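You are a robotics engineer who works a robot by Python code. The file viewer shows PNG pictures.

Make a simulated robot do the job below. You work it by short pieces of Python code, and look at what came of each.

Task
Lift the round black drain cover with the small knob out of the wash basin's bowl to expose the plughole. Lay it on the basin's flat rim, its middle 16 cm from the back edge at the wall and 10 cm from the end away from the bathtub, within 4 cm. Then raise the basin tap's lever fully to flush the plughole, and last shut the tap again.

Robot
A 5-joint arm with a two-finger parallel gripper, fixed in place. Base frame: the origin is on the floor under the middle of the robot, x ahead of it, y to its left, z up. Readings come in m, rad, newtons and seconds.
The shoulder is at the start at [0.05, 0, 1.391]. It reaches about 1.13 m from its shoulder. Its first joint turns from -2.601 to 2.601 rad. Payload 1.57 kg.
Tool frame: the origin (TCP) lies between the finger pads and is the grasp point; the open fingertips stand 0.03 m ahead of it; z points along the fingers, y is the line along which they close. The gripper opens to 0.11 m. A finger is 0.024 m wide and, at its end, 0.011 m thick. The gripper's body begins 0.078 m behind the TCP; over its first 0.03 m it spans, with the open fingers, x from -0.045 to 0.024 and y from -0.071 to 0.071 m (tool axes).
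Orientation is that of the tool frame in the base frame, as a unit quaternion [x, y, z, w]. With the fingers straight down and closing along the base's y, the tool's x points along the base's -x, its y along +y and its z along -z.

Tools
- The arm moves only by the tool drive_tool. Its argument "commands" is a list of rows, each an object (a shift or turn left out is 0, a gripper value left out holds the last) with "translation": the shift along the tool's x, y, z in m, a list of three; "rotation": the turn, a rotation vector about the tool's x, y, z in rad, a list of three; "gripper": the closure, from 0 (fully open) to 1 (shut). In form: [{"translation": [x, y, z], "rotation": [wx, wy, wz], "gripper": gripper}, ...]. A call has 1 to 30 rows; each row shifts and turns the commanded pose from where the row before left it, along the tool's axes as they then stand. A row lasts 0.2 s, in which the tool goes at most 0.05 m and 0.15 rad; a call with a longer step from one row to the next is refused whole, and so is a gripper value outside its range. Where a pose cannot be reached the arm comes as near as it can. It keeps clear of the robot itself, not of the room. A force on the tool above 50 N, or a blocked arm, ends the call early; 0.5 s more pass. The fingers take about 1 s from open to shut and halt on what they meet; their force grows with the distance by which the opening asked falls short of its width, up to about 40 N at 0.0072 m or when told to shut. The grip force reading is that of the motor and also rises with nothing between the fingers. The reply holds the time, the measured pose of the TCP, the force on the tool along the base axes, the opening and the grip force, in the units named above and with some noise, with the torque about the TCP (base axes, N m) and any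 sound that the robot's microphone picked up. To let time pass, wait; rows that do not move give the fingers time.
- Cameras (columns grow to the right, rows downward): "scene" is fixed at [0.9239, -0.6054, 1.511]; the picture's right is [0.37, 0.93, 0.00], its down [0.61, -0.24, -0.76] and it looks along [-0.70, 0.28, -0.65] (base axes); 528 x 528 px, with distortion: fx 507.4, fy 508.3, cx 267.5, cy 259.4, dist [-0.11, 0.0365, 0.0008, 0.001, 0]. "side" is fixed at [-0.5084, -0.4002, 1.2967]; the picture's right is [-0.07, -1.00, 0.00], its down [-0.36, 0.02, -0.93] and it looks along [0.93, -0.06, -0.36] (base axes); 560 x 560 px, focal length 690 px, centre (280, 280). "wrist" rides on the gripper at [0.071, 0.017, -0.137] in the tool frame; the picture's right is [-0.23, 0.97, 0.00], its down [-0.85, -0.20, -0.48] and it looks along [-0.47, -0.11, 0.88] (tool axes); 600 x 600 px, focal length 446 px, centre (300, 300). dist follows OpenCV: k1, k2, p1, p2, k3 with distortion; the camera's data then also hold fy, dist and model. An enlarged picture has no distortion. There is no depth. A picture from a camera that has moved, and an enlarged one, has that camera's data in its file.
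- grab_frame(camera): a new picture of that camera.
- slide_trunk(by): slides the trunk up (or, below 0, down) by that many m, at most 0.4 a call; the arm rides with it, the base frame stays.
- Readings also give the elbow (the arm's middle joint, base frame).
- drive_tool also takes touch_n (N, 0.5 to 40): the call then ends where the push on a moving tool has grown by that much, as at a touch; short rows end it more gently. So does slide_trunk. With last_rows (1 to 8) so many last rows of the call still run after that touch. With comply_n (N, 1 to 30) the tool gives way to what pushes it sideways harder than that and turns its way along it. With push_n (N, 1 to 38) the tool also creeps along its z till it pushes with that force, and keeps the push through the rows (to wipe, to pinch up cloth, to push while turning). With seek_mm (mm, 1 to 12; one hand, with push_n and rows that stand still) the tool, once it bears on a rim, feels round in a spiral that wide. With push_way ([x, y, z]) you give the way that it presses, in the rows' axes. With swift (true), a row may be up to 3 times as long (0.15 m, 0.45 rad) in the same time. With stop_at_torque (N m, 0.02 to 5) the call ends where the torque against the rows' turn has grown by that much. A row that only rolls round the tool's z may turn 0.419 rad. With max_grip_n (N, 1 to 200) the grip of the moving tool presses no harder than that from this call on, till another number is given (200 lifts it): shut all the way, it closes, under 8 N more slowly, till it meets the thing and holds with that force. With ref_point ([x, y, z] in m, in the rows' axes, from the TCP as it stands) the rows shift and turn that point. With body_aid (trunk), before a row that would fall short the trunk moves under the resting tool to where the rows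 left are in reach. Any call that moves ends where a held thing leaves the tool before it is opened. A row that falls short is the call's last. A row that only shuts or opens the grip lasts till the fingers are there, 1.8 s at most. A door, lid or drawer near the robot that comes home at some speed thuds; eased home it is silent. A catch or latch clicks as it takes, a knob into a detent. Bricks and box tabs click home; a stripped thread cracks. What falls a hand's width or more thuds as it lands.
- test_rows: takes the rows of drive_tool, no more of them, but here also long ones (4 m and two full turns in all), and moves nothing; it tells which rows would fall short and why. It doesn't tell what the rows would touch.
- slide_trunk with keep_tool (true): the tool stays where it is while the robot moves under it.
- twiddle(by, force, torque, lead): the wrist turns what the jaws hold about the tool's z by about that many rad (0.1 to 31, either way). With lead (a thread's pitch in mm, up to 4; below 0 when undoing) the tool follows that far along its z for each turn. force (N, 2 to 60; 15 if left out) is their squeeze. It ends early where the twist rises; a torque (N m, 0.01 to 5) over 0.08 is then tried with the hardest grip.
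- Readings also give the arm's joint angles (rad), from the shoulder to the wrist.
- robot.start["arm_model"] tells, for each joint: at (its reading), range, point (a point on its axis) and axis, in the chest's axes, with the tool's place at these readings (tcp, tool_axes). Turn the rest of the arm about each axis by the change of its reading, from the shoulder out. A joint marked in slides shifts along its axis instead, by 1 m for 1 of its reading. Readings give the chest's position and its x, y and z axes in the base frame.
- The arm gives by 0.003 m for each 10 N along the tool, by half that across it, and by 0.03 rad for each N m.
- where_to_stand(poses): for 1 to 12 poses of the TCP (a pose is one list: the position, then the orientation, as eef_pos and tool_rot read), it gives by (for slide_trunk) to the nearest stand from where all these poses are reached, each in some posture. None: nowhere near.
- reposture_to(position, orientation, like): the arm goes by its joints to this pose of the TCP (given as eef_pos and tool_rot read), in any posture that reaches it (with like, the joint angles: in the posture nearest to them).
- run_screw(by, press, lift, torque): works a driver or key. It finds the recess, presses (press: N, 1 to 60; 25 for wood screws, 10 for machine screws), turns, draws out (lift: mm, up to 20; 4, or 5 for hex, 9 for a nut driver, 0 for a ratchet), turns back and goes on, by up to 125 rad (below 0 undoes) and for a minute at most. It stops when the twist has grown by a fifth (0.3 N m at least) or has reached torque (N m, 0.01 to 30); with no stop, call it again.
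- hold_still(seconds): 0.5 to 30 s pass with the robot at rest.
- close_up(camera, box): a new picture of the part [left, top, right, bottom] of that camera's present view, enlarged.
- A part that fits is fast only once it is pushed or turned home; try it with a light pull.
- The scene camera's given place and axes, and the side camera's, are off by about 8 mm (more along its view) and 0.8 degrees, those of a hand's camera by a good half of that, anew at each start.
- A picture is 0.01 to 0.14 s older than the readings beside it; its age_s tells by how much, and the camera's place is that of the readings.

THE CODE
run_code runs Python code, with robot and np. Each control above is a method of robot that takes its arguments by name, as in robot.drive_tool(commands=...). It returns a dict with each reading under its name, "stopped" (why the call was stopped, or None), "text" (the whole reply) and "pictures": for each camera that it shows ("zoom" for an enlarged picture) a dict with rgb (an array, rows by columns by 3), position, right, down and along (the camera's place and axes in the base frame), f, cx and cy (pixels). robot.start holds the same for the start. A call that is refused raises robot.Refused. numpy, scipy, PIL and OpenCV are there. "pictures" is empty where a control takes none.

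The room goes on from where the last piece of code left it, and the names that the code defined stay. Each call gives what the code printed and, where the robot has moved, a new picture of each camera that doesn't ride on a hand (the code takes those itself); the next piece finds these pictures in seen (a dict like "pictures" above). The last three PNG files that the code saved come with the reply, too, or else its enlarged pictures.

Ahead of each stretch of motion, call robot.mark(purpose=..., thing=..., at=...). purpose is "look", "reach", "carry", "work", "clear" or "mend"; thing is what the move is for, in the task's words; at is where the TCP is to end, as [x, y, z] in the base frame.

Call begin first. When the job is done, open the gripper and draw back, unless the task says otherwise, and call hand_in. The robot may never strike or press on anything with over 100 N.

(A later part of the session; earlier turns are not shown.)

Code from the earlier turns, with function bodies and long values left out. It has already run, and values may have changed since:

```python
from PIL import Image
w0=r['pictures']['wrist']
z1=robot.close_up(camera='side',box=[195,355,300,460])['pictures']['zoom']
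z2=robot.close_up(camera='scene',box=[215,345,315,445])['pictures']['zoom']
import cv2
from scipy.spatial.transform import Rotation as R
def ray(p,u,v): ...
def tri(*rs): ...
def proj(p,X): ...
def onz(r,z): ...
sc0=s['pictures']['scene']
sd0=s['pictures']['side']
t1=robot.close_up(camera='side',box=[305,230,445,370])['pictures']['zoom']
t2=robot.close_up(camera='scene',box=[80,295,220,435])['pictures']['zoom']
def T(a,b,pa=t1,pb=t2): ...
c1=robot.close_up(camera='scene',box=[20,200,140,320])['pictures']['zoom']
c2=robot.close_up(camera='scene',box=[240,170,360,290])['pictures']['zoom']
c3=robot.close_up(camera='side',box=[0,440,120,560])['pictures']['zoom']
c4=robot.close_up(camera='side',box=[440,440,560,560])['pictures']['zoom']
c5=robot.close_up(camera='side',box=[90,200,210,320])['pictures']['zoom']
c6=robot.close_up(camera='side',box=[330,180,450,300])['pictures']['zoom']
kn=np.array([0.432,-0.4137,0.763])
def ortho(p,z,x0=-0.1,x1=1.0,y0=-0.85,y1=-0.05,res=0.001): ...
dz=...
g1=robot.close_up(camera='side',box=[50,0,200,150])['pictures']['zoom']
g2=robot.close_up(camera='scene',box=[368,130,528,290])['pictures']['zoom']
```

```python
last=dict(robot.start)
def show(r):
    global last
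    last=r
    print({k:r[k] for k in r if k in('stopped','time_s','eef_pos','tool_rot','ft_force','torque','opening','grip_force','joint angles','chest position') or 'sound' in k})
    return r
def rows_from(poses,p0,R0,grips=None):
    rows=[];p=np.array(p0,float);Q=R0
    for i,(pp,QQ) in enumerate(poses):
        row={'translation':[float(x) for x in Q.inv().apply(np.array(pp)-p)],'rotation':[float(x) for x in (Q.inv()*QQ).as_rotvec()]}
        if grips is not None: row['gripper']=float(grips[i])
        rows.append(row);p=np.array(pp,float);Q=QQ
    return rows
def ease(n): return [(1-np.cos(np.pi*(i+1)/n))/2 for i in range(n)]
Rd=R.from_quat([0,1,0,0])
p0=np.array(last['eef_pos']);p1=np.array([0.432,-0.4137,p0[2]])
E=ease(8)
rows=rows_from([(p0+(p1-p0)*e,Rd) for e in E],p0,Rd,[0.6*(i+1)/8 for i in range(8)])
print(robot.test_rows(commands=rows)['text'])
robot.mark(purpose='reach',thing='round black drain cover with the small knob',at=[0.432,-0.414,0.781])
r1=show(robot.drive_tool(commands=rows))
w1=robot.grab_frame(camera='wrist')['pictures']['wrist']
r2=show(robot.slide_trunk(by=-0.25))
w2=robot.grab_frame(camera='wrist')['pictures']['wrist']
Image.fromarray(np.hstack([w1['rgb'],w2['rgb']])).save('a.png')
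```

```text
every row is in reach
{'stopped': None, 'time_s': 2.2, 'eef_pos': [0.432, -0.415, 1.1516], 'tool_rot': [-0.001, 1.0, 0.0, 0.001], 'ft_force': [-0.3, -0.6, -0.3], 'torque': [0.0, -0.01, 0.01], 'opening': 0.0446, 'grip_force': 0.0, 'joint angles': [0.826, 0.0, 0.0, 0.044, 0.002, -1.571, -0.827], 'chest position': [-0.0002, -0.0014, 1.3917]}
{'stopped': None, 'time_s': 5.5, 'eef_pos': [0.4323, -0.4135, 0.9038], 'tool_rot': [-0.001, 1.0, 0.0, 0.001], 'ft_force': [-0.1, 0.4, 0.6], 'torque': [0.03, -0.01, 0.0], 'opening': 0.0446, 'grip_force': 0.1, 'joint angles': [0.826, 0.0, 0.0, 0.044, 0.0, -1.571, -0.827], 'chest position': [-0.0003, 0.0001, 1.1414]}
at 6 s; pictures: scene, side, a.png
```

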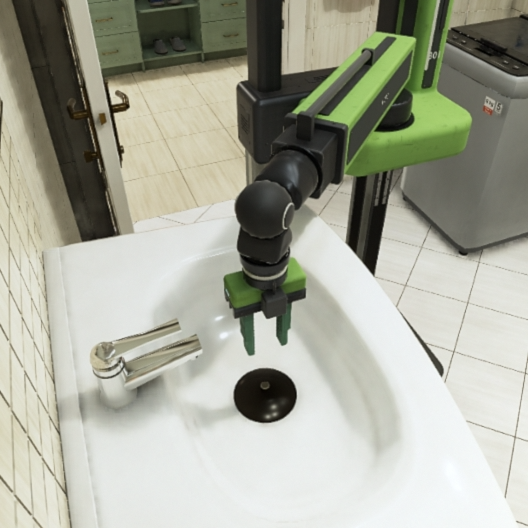

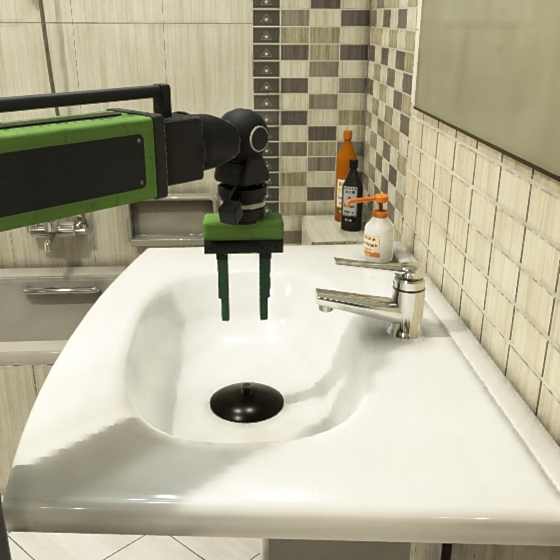

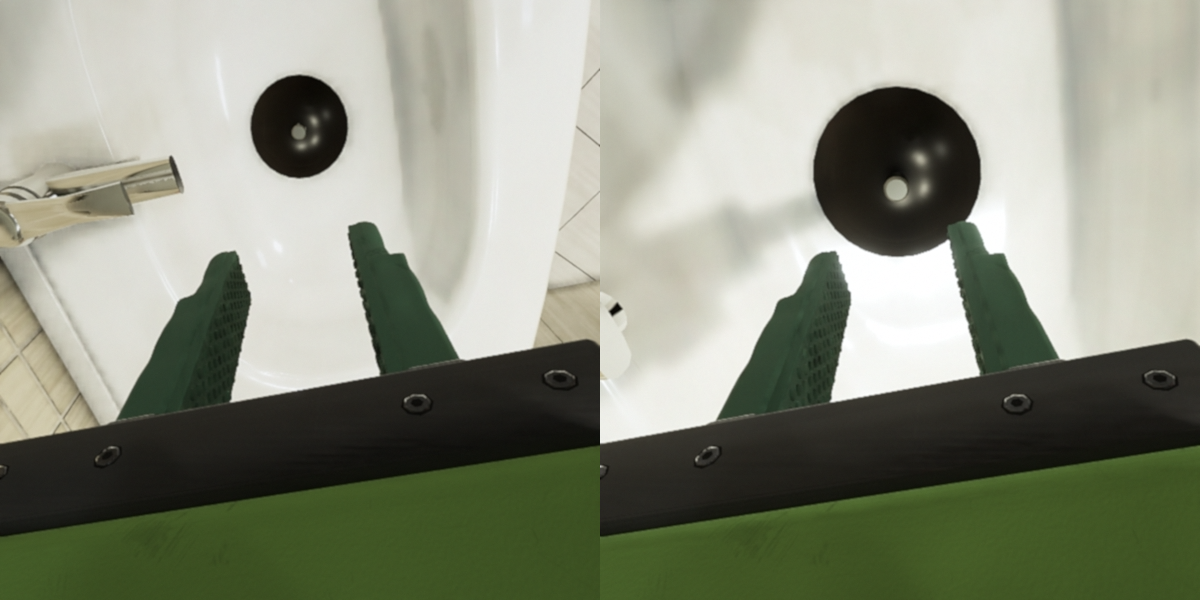

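```python
sc1=seen['scene'];sd1=seen['side']
def shifted(r,v): return (r[0]+np.array(v),r[1])
print('dark box corner',tri(shifted(ray(sc0,256,62),[0,0,-0.25]),ray(sc1,258,163)))
print('green bracket',tri(shifted(ray(sc0,370,58),[0,0,-0.25]),ray(sc1,358,176)))
a1=robot.close_up(camera='side',box=[180,290,320,430])['pictures']['zoom']
a2=robot.close_up(camera='scene',box=[210,315,325,430])['pictures']['zoom']
a3=robot.close_up(camera='wrist',box=[190,120,400,330])['pictures']['zoom']
P=np.array(last['eef_pos']);Q=R.from_quat(last['tool_rot']);op=last['opening']
def draw(p,pts,name,k=2):
    im=cv2.resize(np.ascontiguousarray(p['rgb']),None,fx=k,fy=k,interpolation=cv2.INTER_CUBIC)
    for X in pts:
        u,v=proj(p,X)*k;cv2.circle(im,(int(round(u)),int(round(v))),3,(255,0,0),-1)
    Image.fromarray(im).save(name)
def tips(r):
    P=np.array(r['eef_pos']);Q=R.from_quat(r['tool_rot']);op=r['opening']
    return [P+Q.apply([sx*0.012,sy*op/2,0.03]) for sx in(-1,1) for sy in(-1,1)]
for p,n in((a1,'a.png'),(a2,'b.png'),(a3,'c.png')): draw(p,tips(last)+[kn],n)
```

```text
dark box corner (array([-0.1012, -0.2269,  0.8794]), [0.0008, 0.0008])
green bracket (array([ 0.1356, -0.0915,  0.9476]), [0.0025, 0.0025])
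at 6 s; pictures: a.png, b.png, c.png
```

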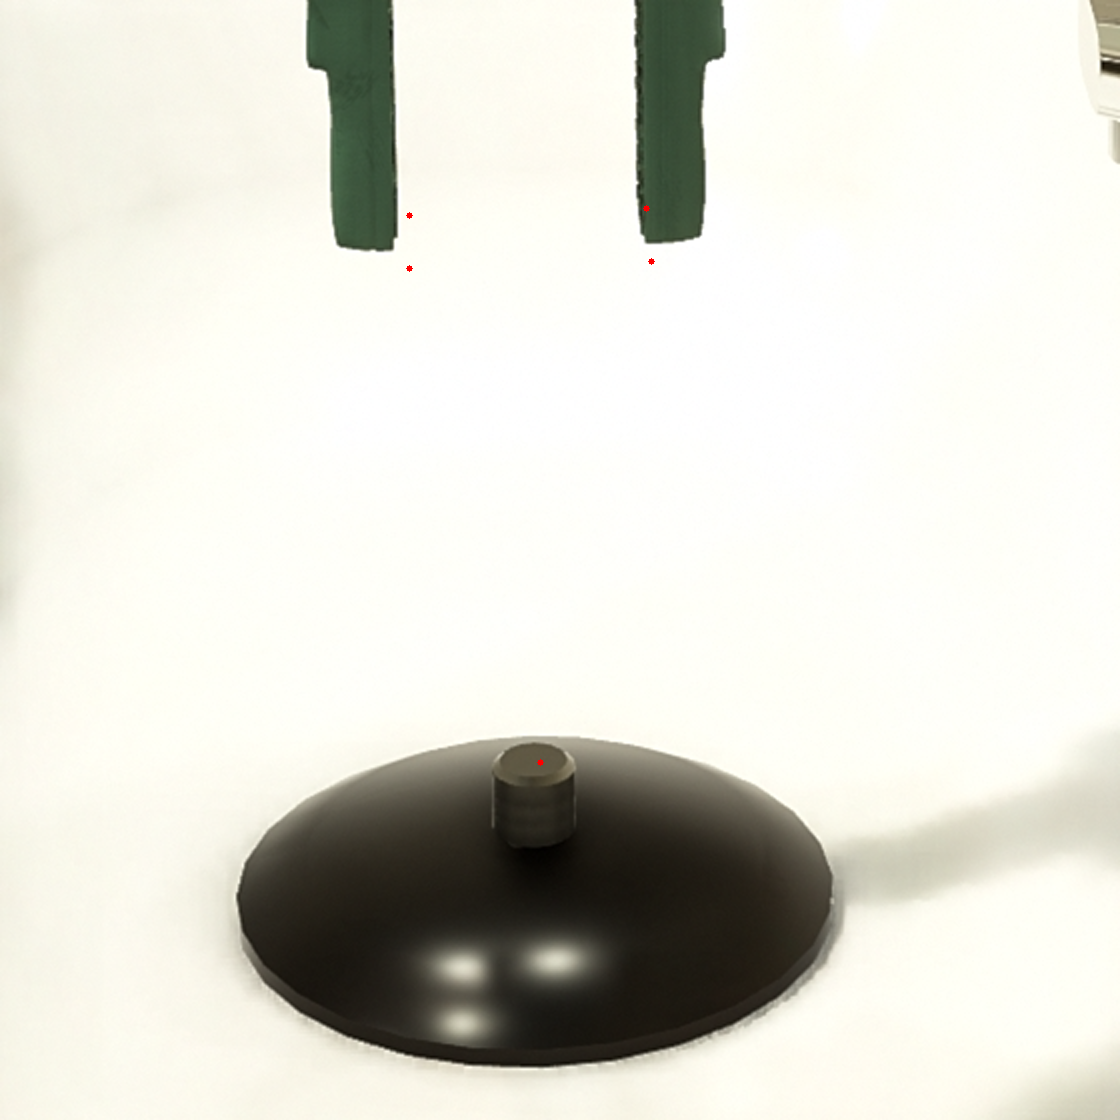

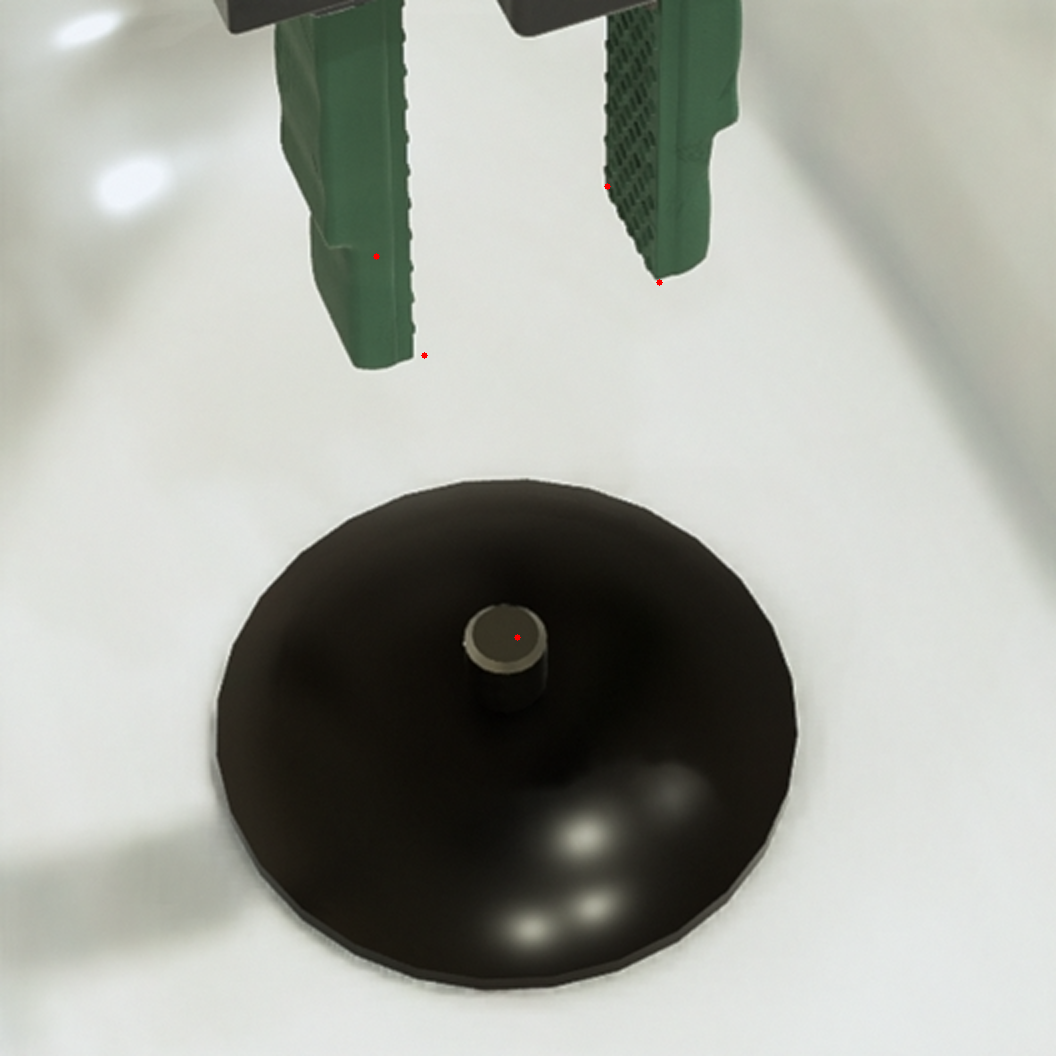

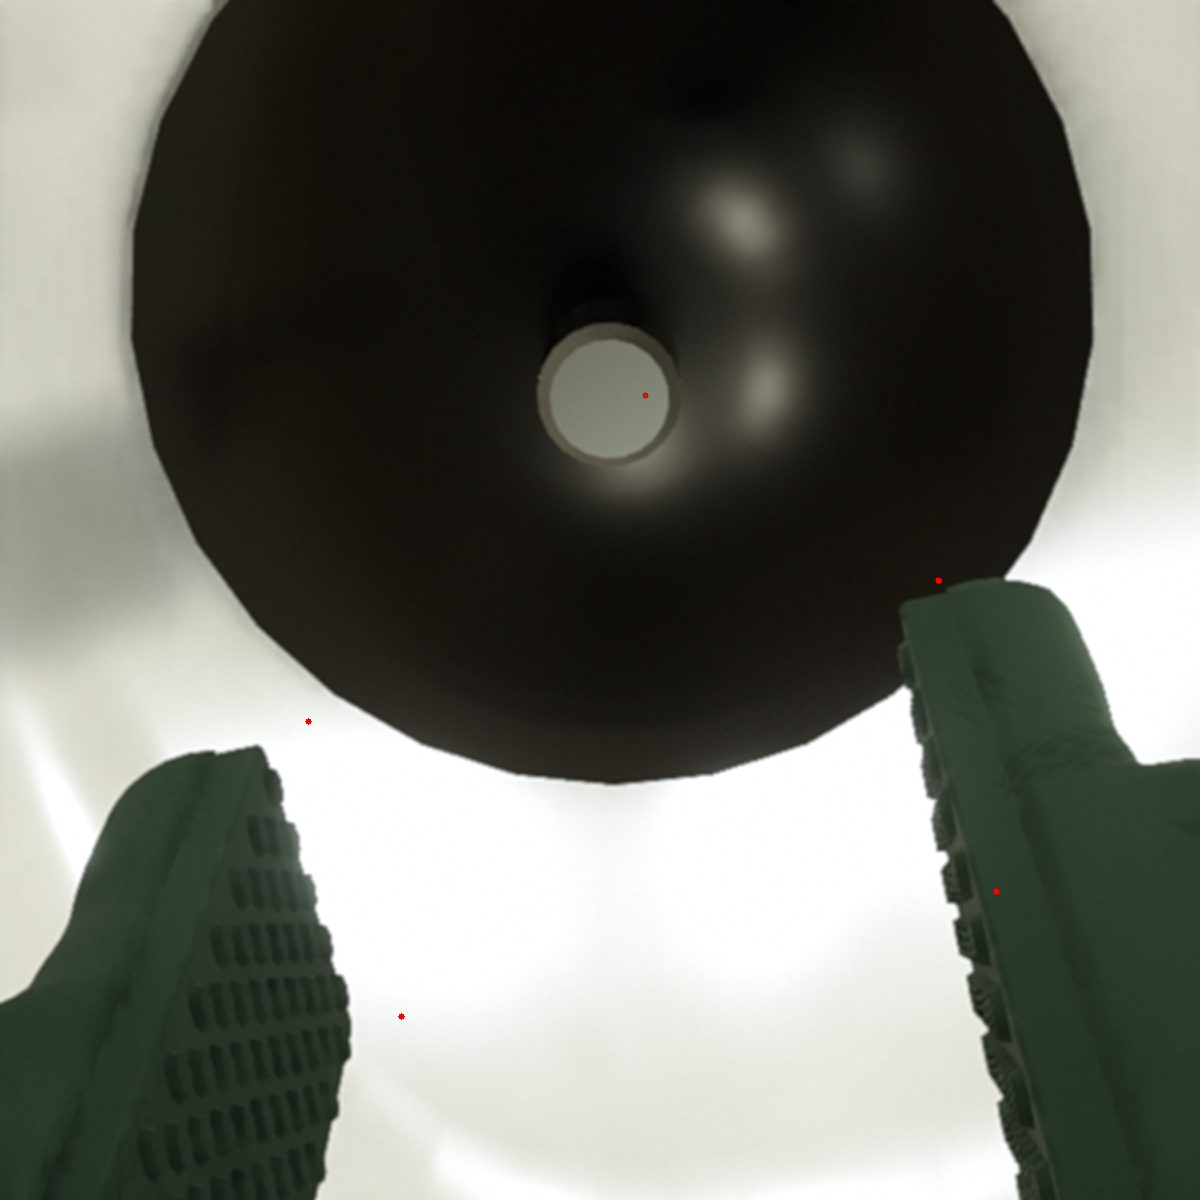

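```python
robot.mark(purpose='reach',thing='round black drain cover with the small knob',at=[0.432,-0.414,0.779])
r=show(robot.slide_trunk(by=-0.125))
a1=robot.close_up(camera='side',box=[200,340,294,434])['pictures']['zoom']
a2=robot.close_up(camera='scene',box=[220,345,310,435])['pictures']['zoom']
a3=robot.close_up(camera='wrist',box=[190,150,400,360])['pictures']['zoom']
for p,n in((a1,'a.png'),(a2,'b.png'),(a3,'c.png')):
    Image.fromarray((255*(p['rgb']/255.)**0.6).astype(np.uint8)).resize((900,900),Image.LANCZOS).save(n)
```

```text
{'stopped': None, 'time_s': 7.4, 'eef_pos': [0.431, -0.4136, 0.778], 'tool_rot': [-0.001, 1.0, 0.0, 0.0], 'ft_force': [-1.2, 0.5, 0.2], 'torque': [0.04, -0.01, -0.03], 'opening': 0.0446, 'grip_force': 0.1, 'joint angles': [0.826, 0.0, 0.0, 0.044, 0.0, -1.571, -0.827], 'chest position': [-0.0007, 0.0001, 1.0159]}
at 7 s; pictures: scene, side, a.png, b.png, c.png
```

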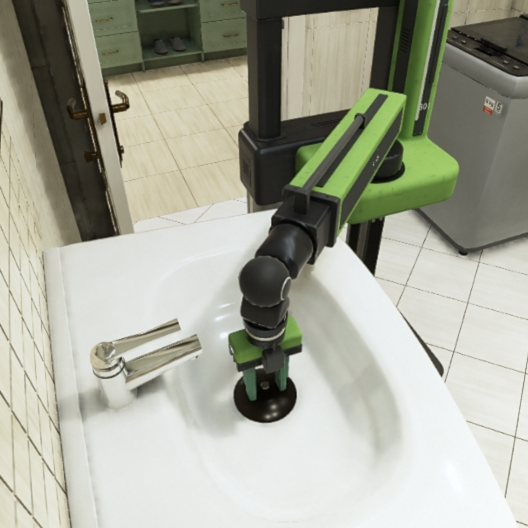

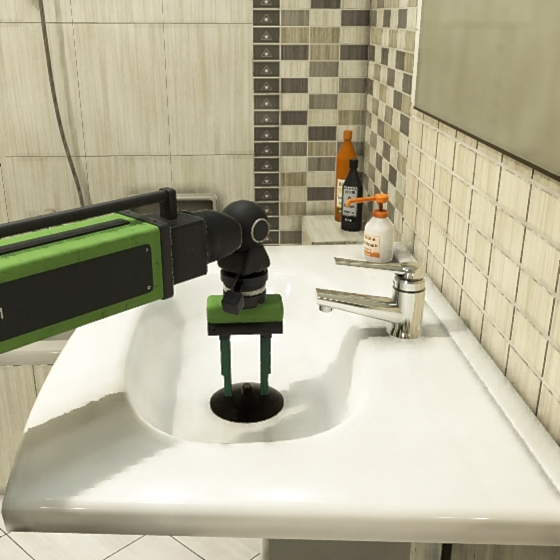

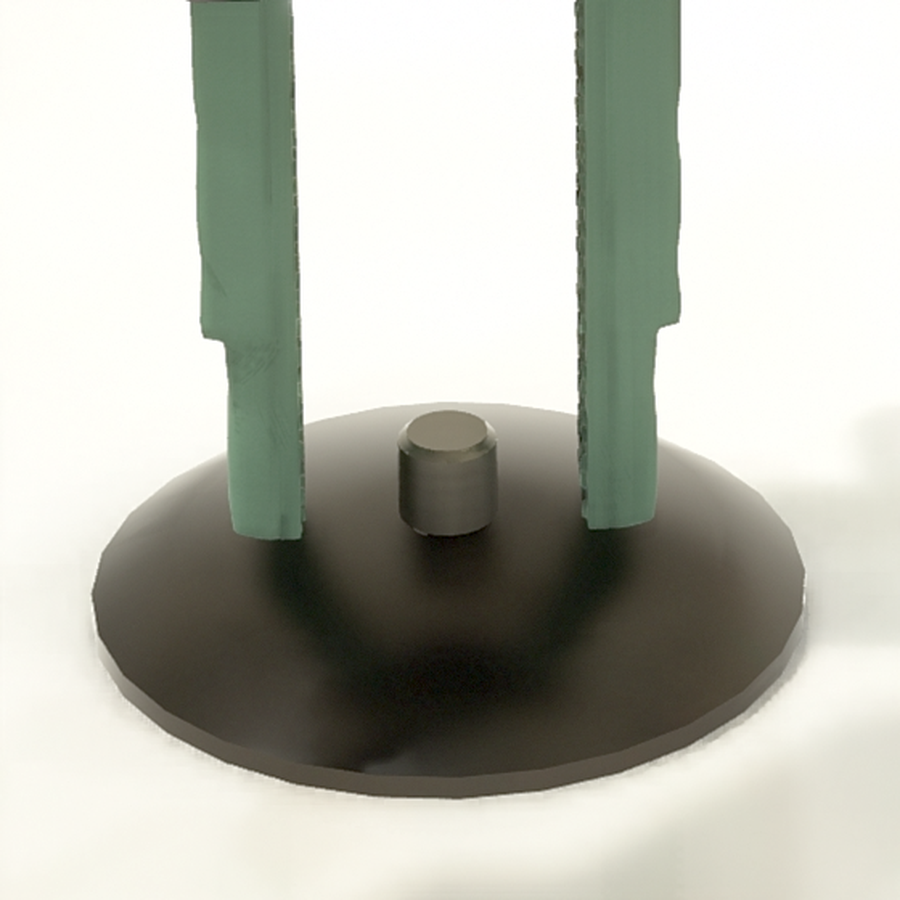

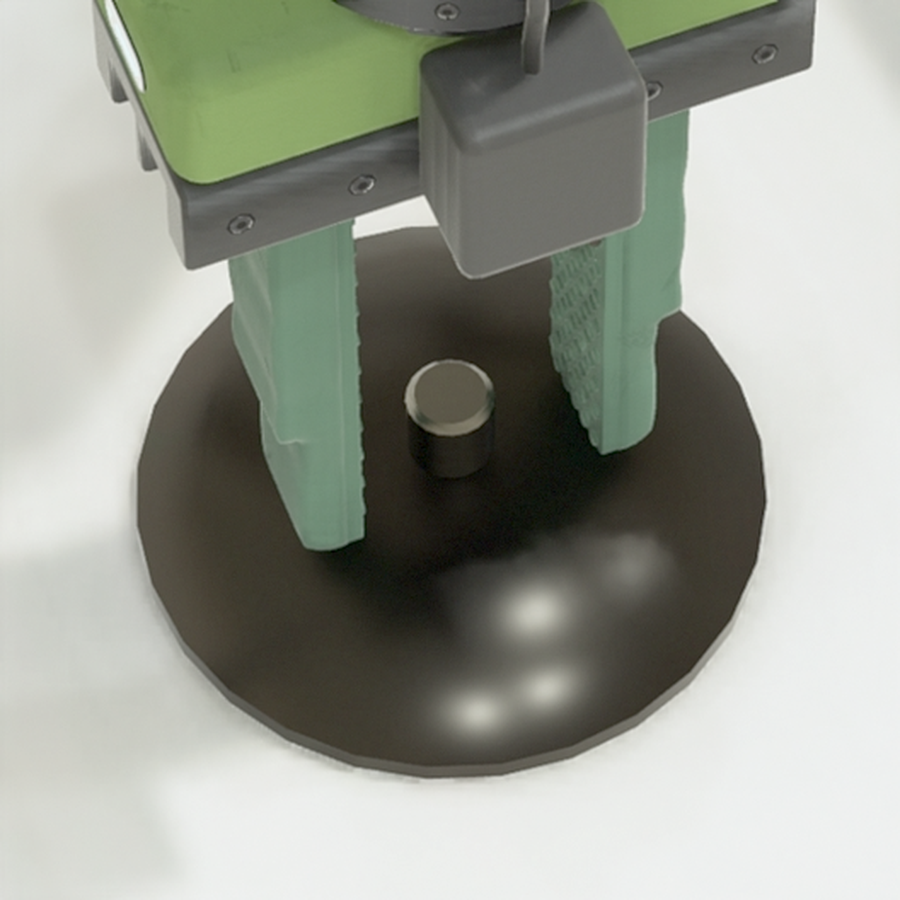

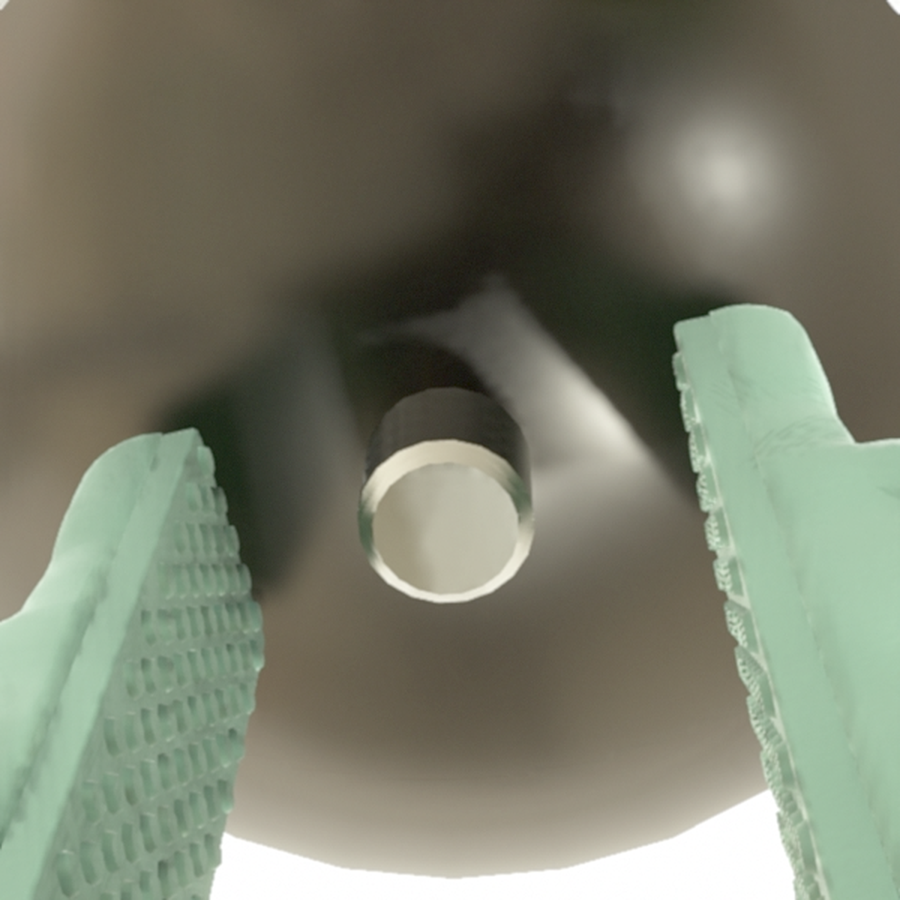

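```python
r=show(robot.drive_tool(commands=[{'gripper':1.0}],max_grip_n=30))
if 0.011<r['opening']<0.019:
    robot.mark(purpose='carry',thing='round black drain cover with the small knob',at=[0.432,-0.414,0.943])
    r=show(robot.slide_trunk(by=0.165))
    print(r['text'])
a1=robot.close_up(camera='side',box=[170,270,330,430])['pictures']['zoom']
a2=robot.close_up(camera='scene',box=[190,280,350,440])['pictures']['zoom']
a3=robot.grab_frame(camera='wrist')['pictures']['wrist']
for p,n in((a1,'a.png'),(a2,'b.png'),(a3,'c.png')):
    Image.fromarray(p['rgb']).save(n)
```

```text
{'stopped': None, 'time_s': 9.0, 'eef_pos': [0.4327, -0.4149, 0.777], 'tool_rot': [-0.001, 1.0, 0.0, 0.001], 'ft_force': [0.8, -0.3, 0.6], 'torque': [0.01, -0.1, -0.03], 'opening': 0.0151, 'grip_force': 27.6, 'joint angles': [0.824, 0.0, 0.0, 0.044, 0.0, -1.571, -0.826], 'chest position': [-0.0007, 0.0001, 1.0163]}
{'stopped': None, 'time_s': 11.3, 'eef_pos': [0.4307, -0.4139, 0.9432], 'tool_rot': [-0.001, 1.0, 0.0, 0.001], 'ft_force': [0.3, -0.3, -0.8], 'torque': [0.02, -0.02, 0.03], 'opening': 0.0151, 'grip_force': 27.1, 'joint angles': [0.826, 0.0, 0.0, 0.044, 0.0, -1.569, -0.827], 'chest position': [-0.0002, 0.0005, 1.1807]}
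time_s: 11.3
eef_pos: [0.4307, -0.4139, 0.9432]
tool_rot: [-0.001, 1.0, 0.0, 0.001]
ft_force: [0.3, -0.3, -0.8]
torque: [0.02, -0.02, 0.03]
opening: 0.0151
grip_force: 27.1
joint angles: [0.826, 0.0, 0.0, 0.044, 0.0, -1.569, -0.827]
elbow: [0.3631, -0.3376, 1.1851]
trunk travel left (down, up): [-0.676, 0.294]
chest position: [-0.0002, 0.0005, 1.1807]
chest axes: [[1.0, -0.0001, 0.0001], [0.0001, 1.0, 0.0001], [-0.0001, -0.0001, 1.0]]
at 11 s; pictures: scene, side, a.png, b.png, c.png
```

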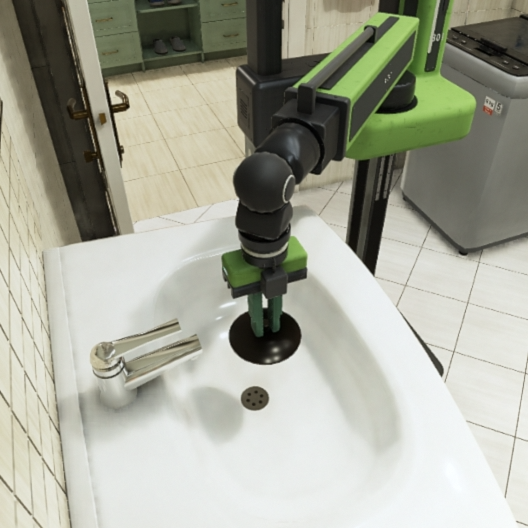

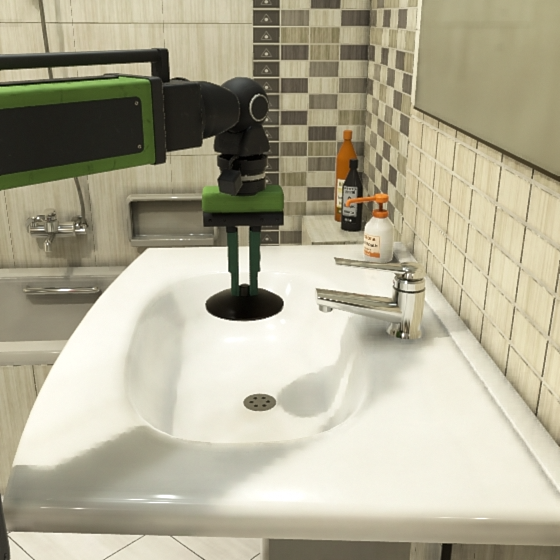

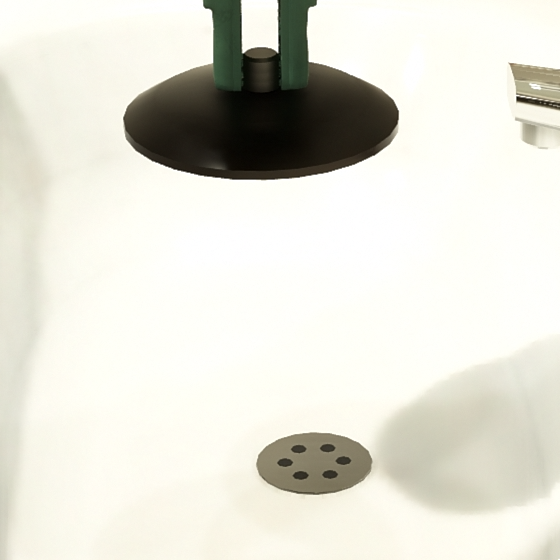

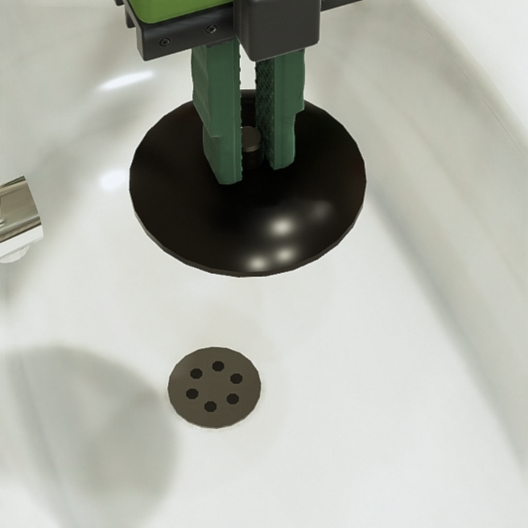

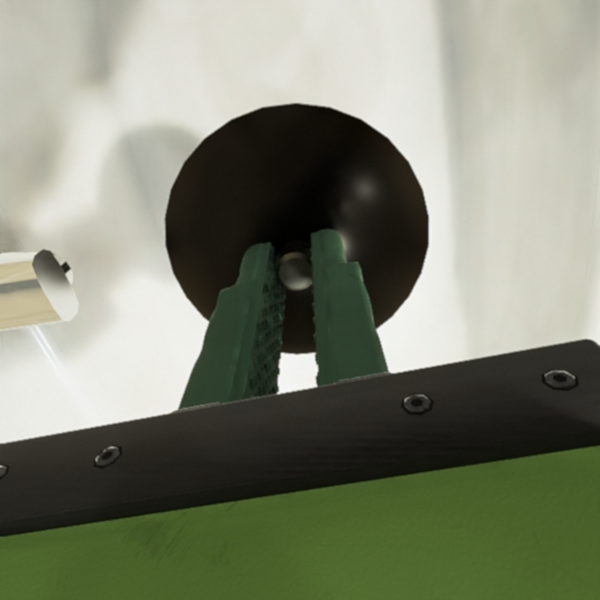

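```python
p0=np.array([0.4317,-0.414,0.9432]);p1=np.array([0.114,-0.591,p0[2]]);pc=np.array([0.28,-0.458,p0[2]])
E=ease(14)
pts=[(1-e)**2*p0+2*e*(1-e)*pc+e*e*p1 for e in E]
print('min radius',min(np.hypot(p[0]-0.05,p[1]) for p in pts),'spout gap',min(np.hypot(p[0]-0.406,p[1]+0.517) for p in pts)-0.058)
rows=rows_from([(p,Rd) for p in pts],p0,Rd)
t=robot.test_rows(commands=rows)['text'];print(t)
if t.startswith('every'):
    robot.mark(purpose='carry',thing='round black drain cover with the small knob',at=[0.114,-0.591,0.903])
    r=show(robot.drive_tool(commands=rows))
    a1=robot.close_up(camera='side',box=[330,350,510,530])['pictures']['zoom']
    a2=robot.close_up(camera='scene',box=[40,190,190,340])['pictures']['zoom']
    a3=robot.grab_frame(camera='wrist')['pictures']['wrist']
    Image.fromarray(a1['rgb']).save('a.png');Image.fromarray(a2['rgb']).save('b.png')
    Image.fromarray(np.hstack([a3['rgb'],ortho(a3,0.848,-0.1,0.5,-0.9,-0.3)[:600]])).save('c.png')
```

```text
min radius 0.530623077488687 spout gap 0.031188340196864846
every row is in reach
{'stopped': None, 'time_s': 14.5, 'eef_pos': [0.1147, -0.5922, 0.9434], 'tool_rot': [-0.001, 1.0, 0.0, 0.001], 'ft_force': [-0.1, -0.6, -0.8], 'torque': [-0.01, -0.02, -0.01], 'opening': 0.0151, 'grip_force': 27.6, 'joint angles': [1.463, 0.0, 0.0, 0.075, 0.002, -1.571, -1.464], 'chest position': [-0.0004, 0.0005, 1.1809]}
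at 14 s; pictures: scene, side, a.png, b.png, c.png
```

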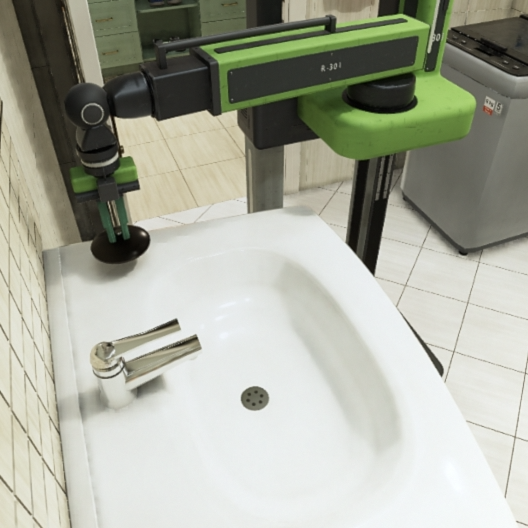

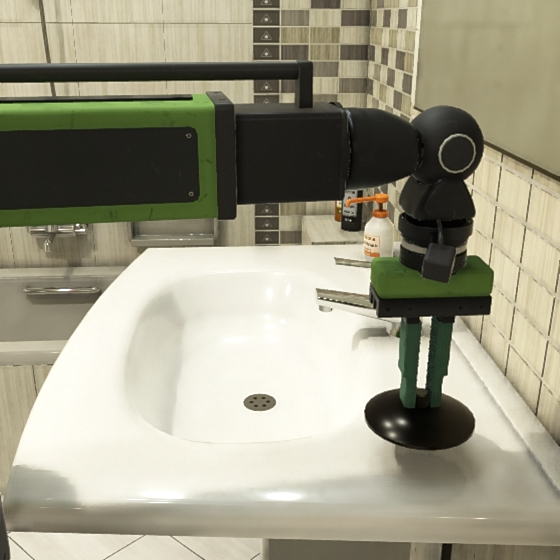

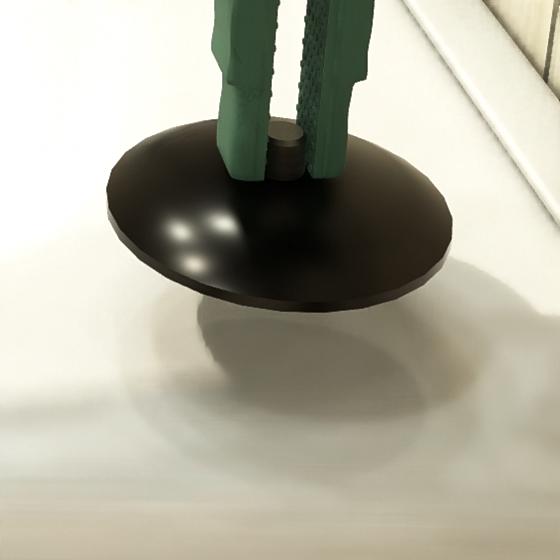

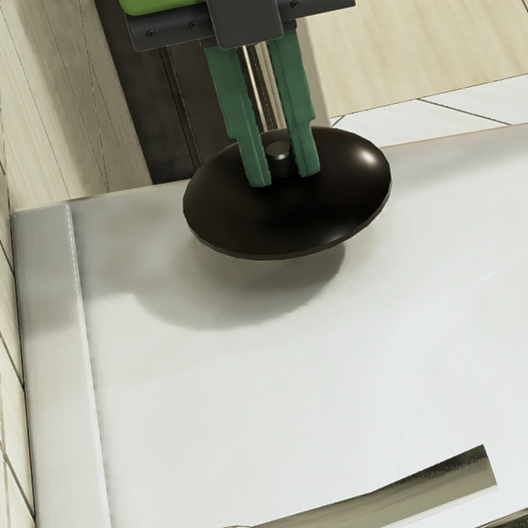

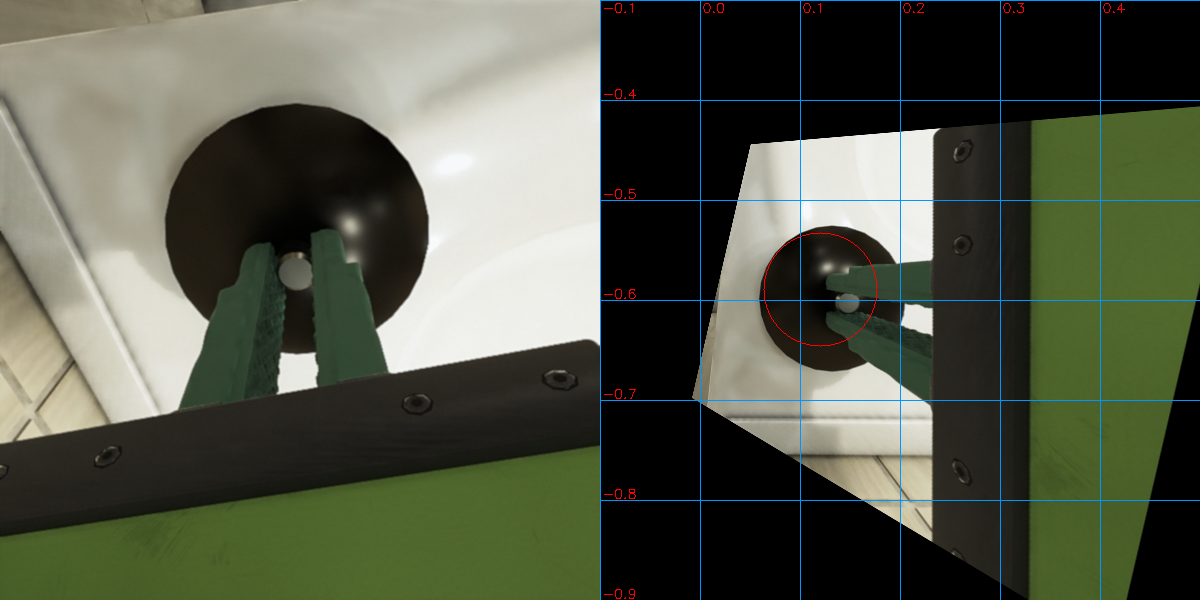

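```python
r=show(robot.slide_trunk(by=-0.046,touch_n=3))
a1=robot.close_up(camera='side',box=[330,370,510,550])['pictures']['zoom']
a2=robot.close_up(camera='scene',box=[70,205,180,315])['pictures']['zoom']
Image.fromarray(a1['rgb']).save('a.png');Image.fromarray(a2['rgb']).save('b.png')
```

```text
{'stopped': 'the force on the tool changed by as much as was asked; the commanded pose is now the measured one', 'time_s': 18.0, 'eef_pos': [0.1134, -0.5909, 0.8981], 'tool_rot': [-0.001, 1.0, -0.001, 0.0], 'ft_force': [0.3, -0.1, 2.0], 'torque': [-0.04, 0.02, 0.0], 'opening': 0.0151, 'grip_force': 27.3, 'joint angles': [1.463, 0.0, 0.0, 0.075, 0.0, -1.569, -1.464], 'chest position': [0.0002, 0.0004, 1.1364]}
at 18 s; pictures: scene, side, a.png, b.png
```

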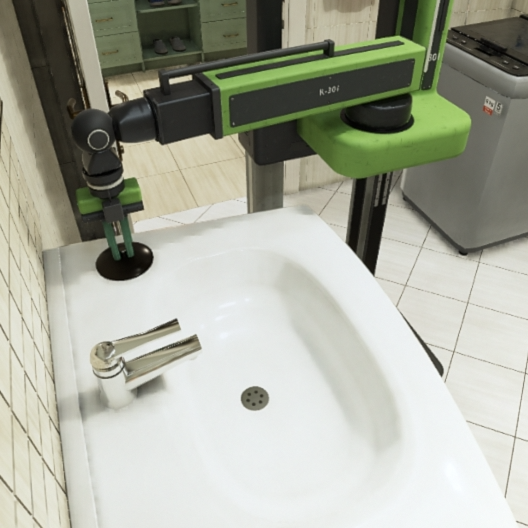

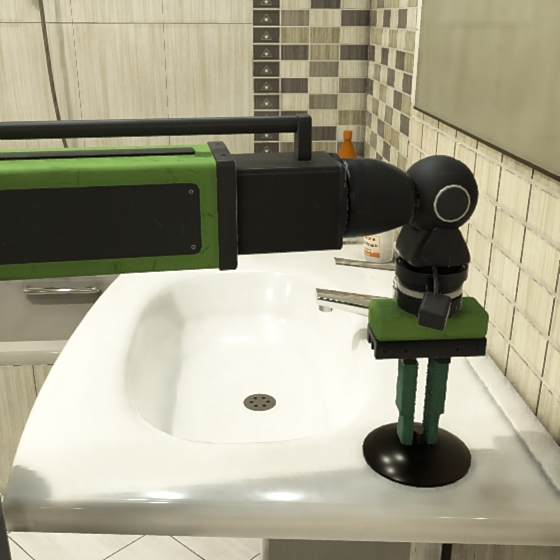

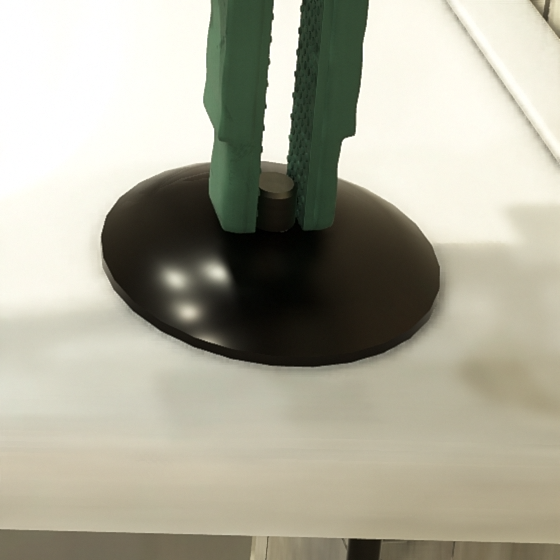

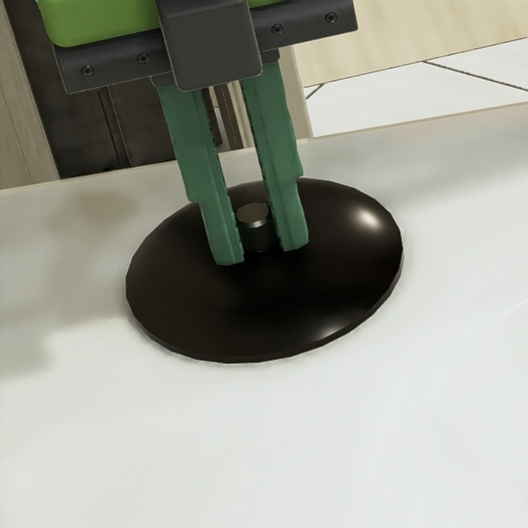

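```python
def onx(r,x):
    o,d=r;return o+d*(x-o[0])/d[0]
for nm,uv,x in [('tip edge top',(243,274),0.4102),('tip edge bottom',(240,289),0.4102),('mid edge top',(520,301),0.4095),('mid edge bottom',(520,318),0.4095),('root edge top',(798,337),0.408),('root bottom',(790,351),0.408),('cap lower rim',(840,405),0.404),('spout side',(300,570),0.406)]:
    print(nm,onx(ray(t1,uv[0]/2,uv[1]/2),x))
print('root +x',T((760,268),(277,462)),'root -x',T((798,337),(243,347)))
def onside(uv,x): return onx(ray(t2,uv[0]/2,uv[1]/2),x)
print(onside((772,271),0.4363),onside((520,352),0.437),onside((520,364),0.437))
L=0.238
Rh=R.from_matrix(np.array([[0,1,0],[0,0,1],[1,0,0]]).T)   # x=+y, y=+z, z=+x
def Rlev(roll,pitch): return R.from_rotvec([0,-pitch,0])*R.from_rotvec([roll,0,0])*Rh
P0=np.array(last['eef_pos']);W0=P0+[0,0,L]
roll0=np.radians(9);pitch0=np.radians(-5)
W1=np.array([0.112,-0.562,W0[2]])
def swing(n=18):
    out=[]
    for e in ease(n):
        sw=e*(np.pi/2+pitch0)
        u=np.clip((e-0.10)/0.90,0,1);u=0.5*u+0.5*(u*u*(3-2*u))
        Qq=R.from_rotvec([0,-sw,0])*Rd*R.from_rotvec([0,0,u*(np.pi/2+roll0)])
        W=W0+(W1-W0)*u
        out.append((W+Qq.apply([0,0,L]),Qq))
    return out
ps=swing(26)
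print((ps[-1][1].inv()*Rlev(roll0,pitch0)).magnitude(),ps[-1][0])
rows=rows_from(ps,P0,Rd)
print(max(np.linalg.norm(r['rotation']) for r in rows),max(np.linalg.norm(r['translation']) for r in rows))
print(robot.test_rows(commands=rows)['text'])
```

```text
tip edge top [ 0.4102 -0.5417  0.9663]
tip edge bottom [ 0.4102 -0.5412  0.9635]
mid edge top [ 0.4095 -0.5917  0.9602]
mid edge bottom [ 0.4095 -0.5918  0.957 ]
root edge top [ 0.408  -0.6423  0.9527]
root bottom [ 0.408 -0.641  0.95 ]
cap lower rim [ 0.404  -0.6497  0.9409]
spout side [ 0.406  -0.5531  0.9107]
root +x (array([ 0.4393, -0.6422,  0.9547]), [0.0003, 0.0003]) root -x (array([ 0.4075, -0.643 ,  0.953 ]), [0.0009, 0.0009])
[ 0.4363 -0.5446  0.9646] [ 0.437  -0.5942  0.9629] [ 0.437  -0.5947  0.9596]
2.288783399261118e-16 [ 0.3491 -0.562   1.1154]
0.16974326048777252 0.02132709362657787
every row is in reach
at 18 s; pictures: scene, side
```

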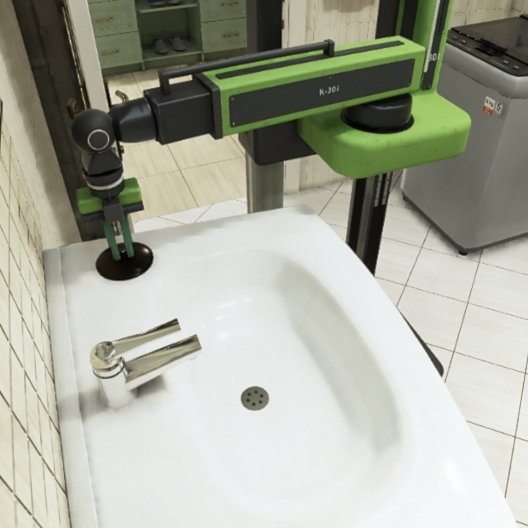

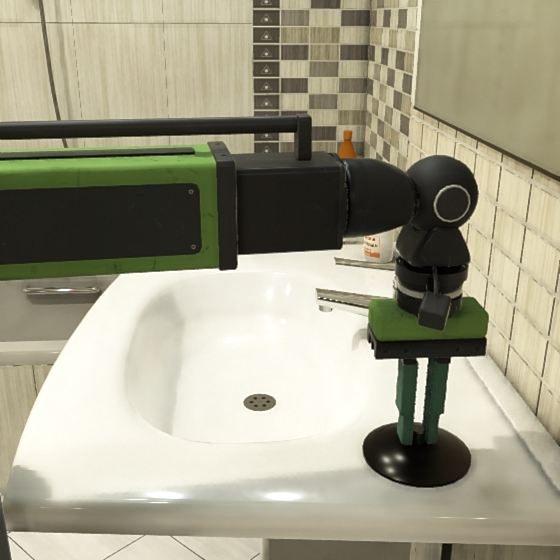

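```python
def swing_pose(e):
    sw=e*(np.pi/2+pitch0)
    u=np.clip((e-0.10)/0.90,0,1);u=0.5*u+0.5*(u*u*(3-2*u))
    Qq=R.from_rotvec([0,-sw,0])*Rd*R.from_rotvec([0,0,u*(np.pi/2+roll0)])
    W=W0+(W1-W0)*u
    return (W+Qq.apply([0,0,L]),Qq)
es=np.linspace(0,1,400);fine=[swing_pose(e) for e in es]
cum=np.r_[0,np.cumsum([(fine[i][1].inv()*fine[i+1][1]).magnitude() for i in range(399)])]
wts=np.array([0.2,0.45,0.7,0.9]+[1]*13+[0.85,0.55,0.25]);ss=np.cumsum(wts)/wts.sum()*cum[-1]
ps=[swing_pose(np.interp(x,cum,es)) for x in ss]
rows=rows_from(ps,P0,Rd)
print(max(np.linalg.norm(r['rotation']) for r in rows))
t=robot.test_rows(commands=rows)['text'];print(t)
assert t.startswith('every') and max(np.linalg.norm(r['rotation']) for r in rows)<0.15
robot.mark(purpose='clear',thing='round black drain cover with the small knob',at=[float(x) for x in P0])
r=show(robot.drive_tool(commands=[{'gripper':1-0.030/0.11}]))
assert r['opening']>0.026
robot.mark(purpose='reach',thing="basin tap's lever",at=[0.415,-0.562,0.961])
r=show(robot.drive_tool(commands=rows))
assert r['stopped'] is None and np.linalg.norm(np.array(r['eef_pos'])-ps[-1][0])<0.008
wA=robot.grab_frame(camera='wrist')['pictures']['wrist']
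r=show(robot.slide_trunk(by=float(0.9615-r['eef_pos'][2])))
wB=robot.grab_frame(camera='wrist')['pictures']['wrist']
Image.fromarray(np.hstack([wA['rgb'],wB['rgb']])).save('a.png')
```

```text
0.13881563227988
every row is in reach
{'stopped': None, 'time_s': 18.6, 'eef_pos': [0.1132, -0.5909, 0.8982], 'tool_rot': [-0.001, 1.0, -0.001, 0.0], 'ft_force': [-0.3, 0.3, 0.2], 'torque': [-0.03, 0.04, 0.01], 'opening': 0.03, 'grip_force': 0.1, 'joint angles': [1.463, 0.0, 0.0, 0.075, 0.0, -1.569, -1.464], 'chest position': [0.0002, 0.0003, 1.1365]}
{'stopped': None, 'time_s': 23.1, 'eef_pos': [0.3487, -0.5621, 1.1146], 'tool_rot': [0.56, 0.479, 0.514, 0.439], 'ft_force': [0.3, 0.7, -0.7], 'torque': [-0.02, -0.01, 0.0], 'opening': 0.03, 'grip_force': 0.0, 'joint angles': [1.461, 0.0, 0.0, 0.045, 1.484, -1.461, 0.166], 'chest position': [0.0002, 0.0002, 1.136]}
{'stopped': None, 'time_s': 25.3, 'eef_pos': [0.3489, -0.5624, 0.9629], 'tool_rot': [0.56, 0.478, 0.514, 0.44], 'ft_force': [-0.3, -0.1, 0.3], 'torque': [0.0, -0.03, 0.03], 'opening': 0.03, 'grip_force': 0.0, 'joint angles': [1.461, 0.0, 0.0, 0.045, 1.485, -1.461, 0.164], 'chest position': [-0.0001, -0.0003, 0.9836]}
at 25 s; pictures: scene, side, a.png
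```

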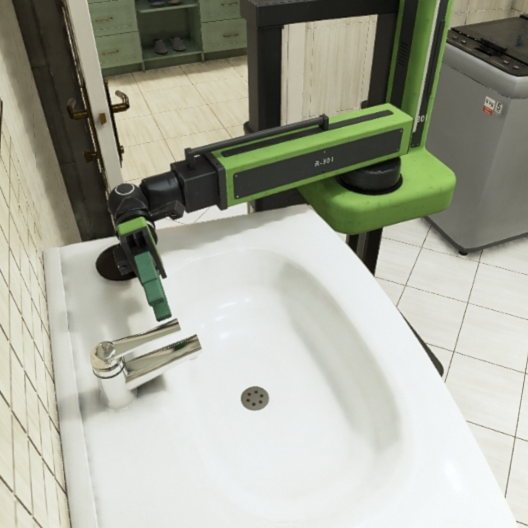

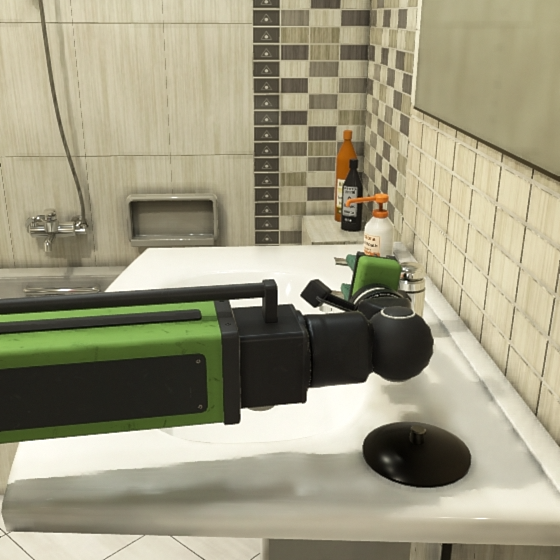

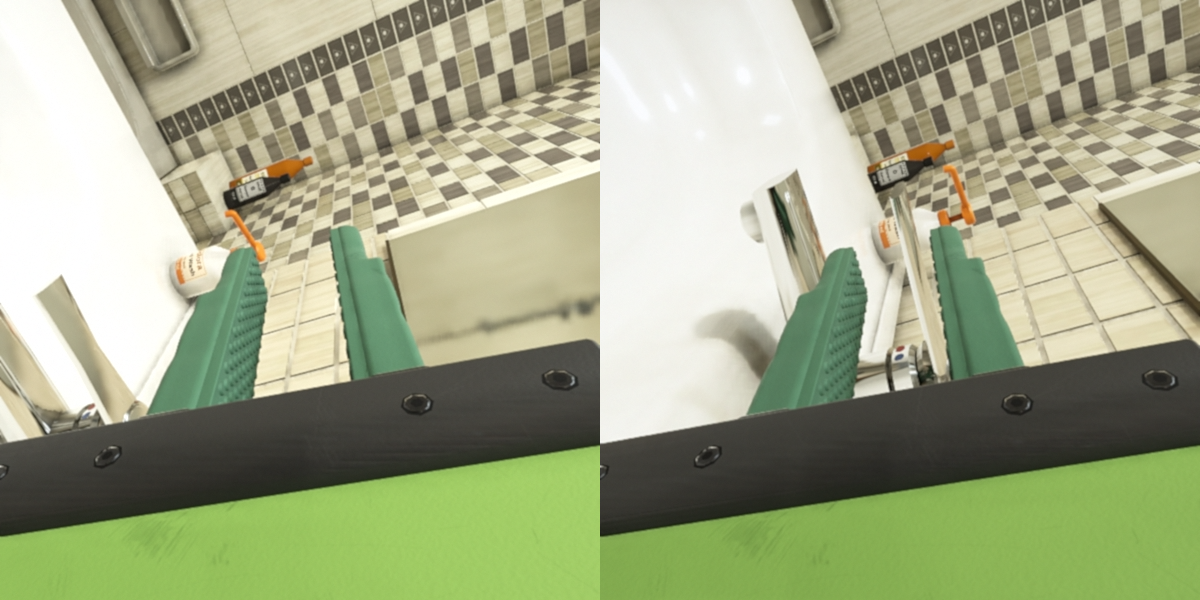

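```python
a3=robot.close_up(camera='wrist',box=[130,150,390,410])['pictures']['zoom']
P=np.array(last['eef_pos']);Q=R.from_quat(last['tool_rot'])
fut=[]
for dx in (0.0,0.031,0.057):
    fut+= [X+np.array([dx,0,0]) for X in tips(last)]
draw(a3,fut+[[0.4102,-0.5417,0.9663],[0.4363,-0.5436,0.9678]],'a.png')
a2=robot.close_up(camera='scene',box=[80,280,220,420])['pictures']['zoom']
draw(a2,tips(last),'b.png')
print(tri(ray(wA,36,295),ray(wB,289,203)),tri(ray(wA,63,275),ray(wB,302,191)))
```

```text
(array([ 0.4186, -0.549 ,  0.9569]), [0.0015, 0.0015]) (array([ 0.4403, -0.5501,  0.961 ]), [0.0026, 0.0026])
at 25 s; pictures: a.png, b.png
```

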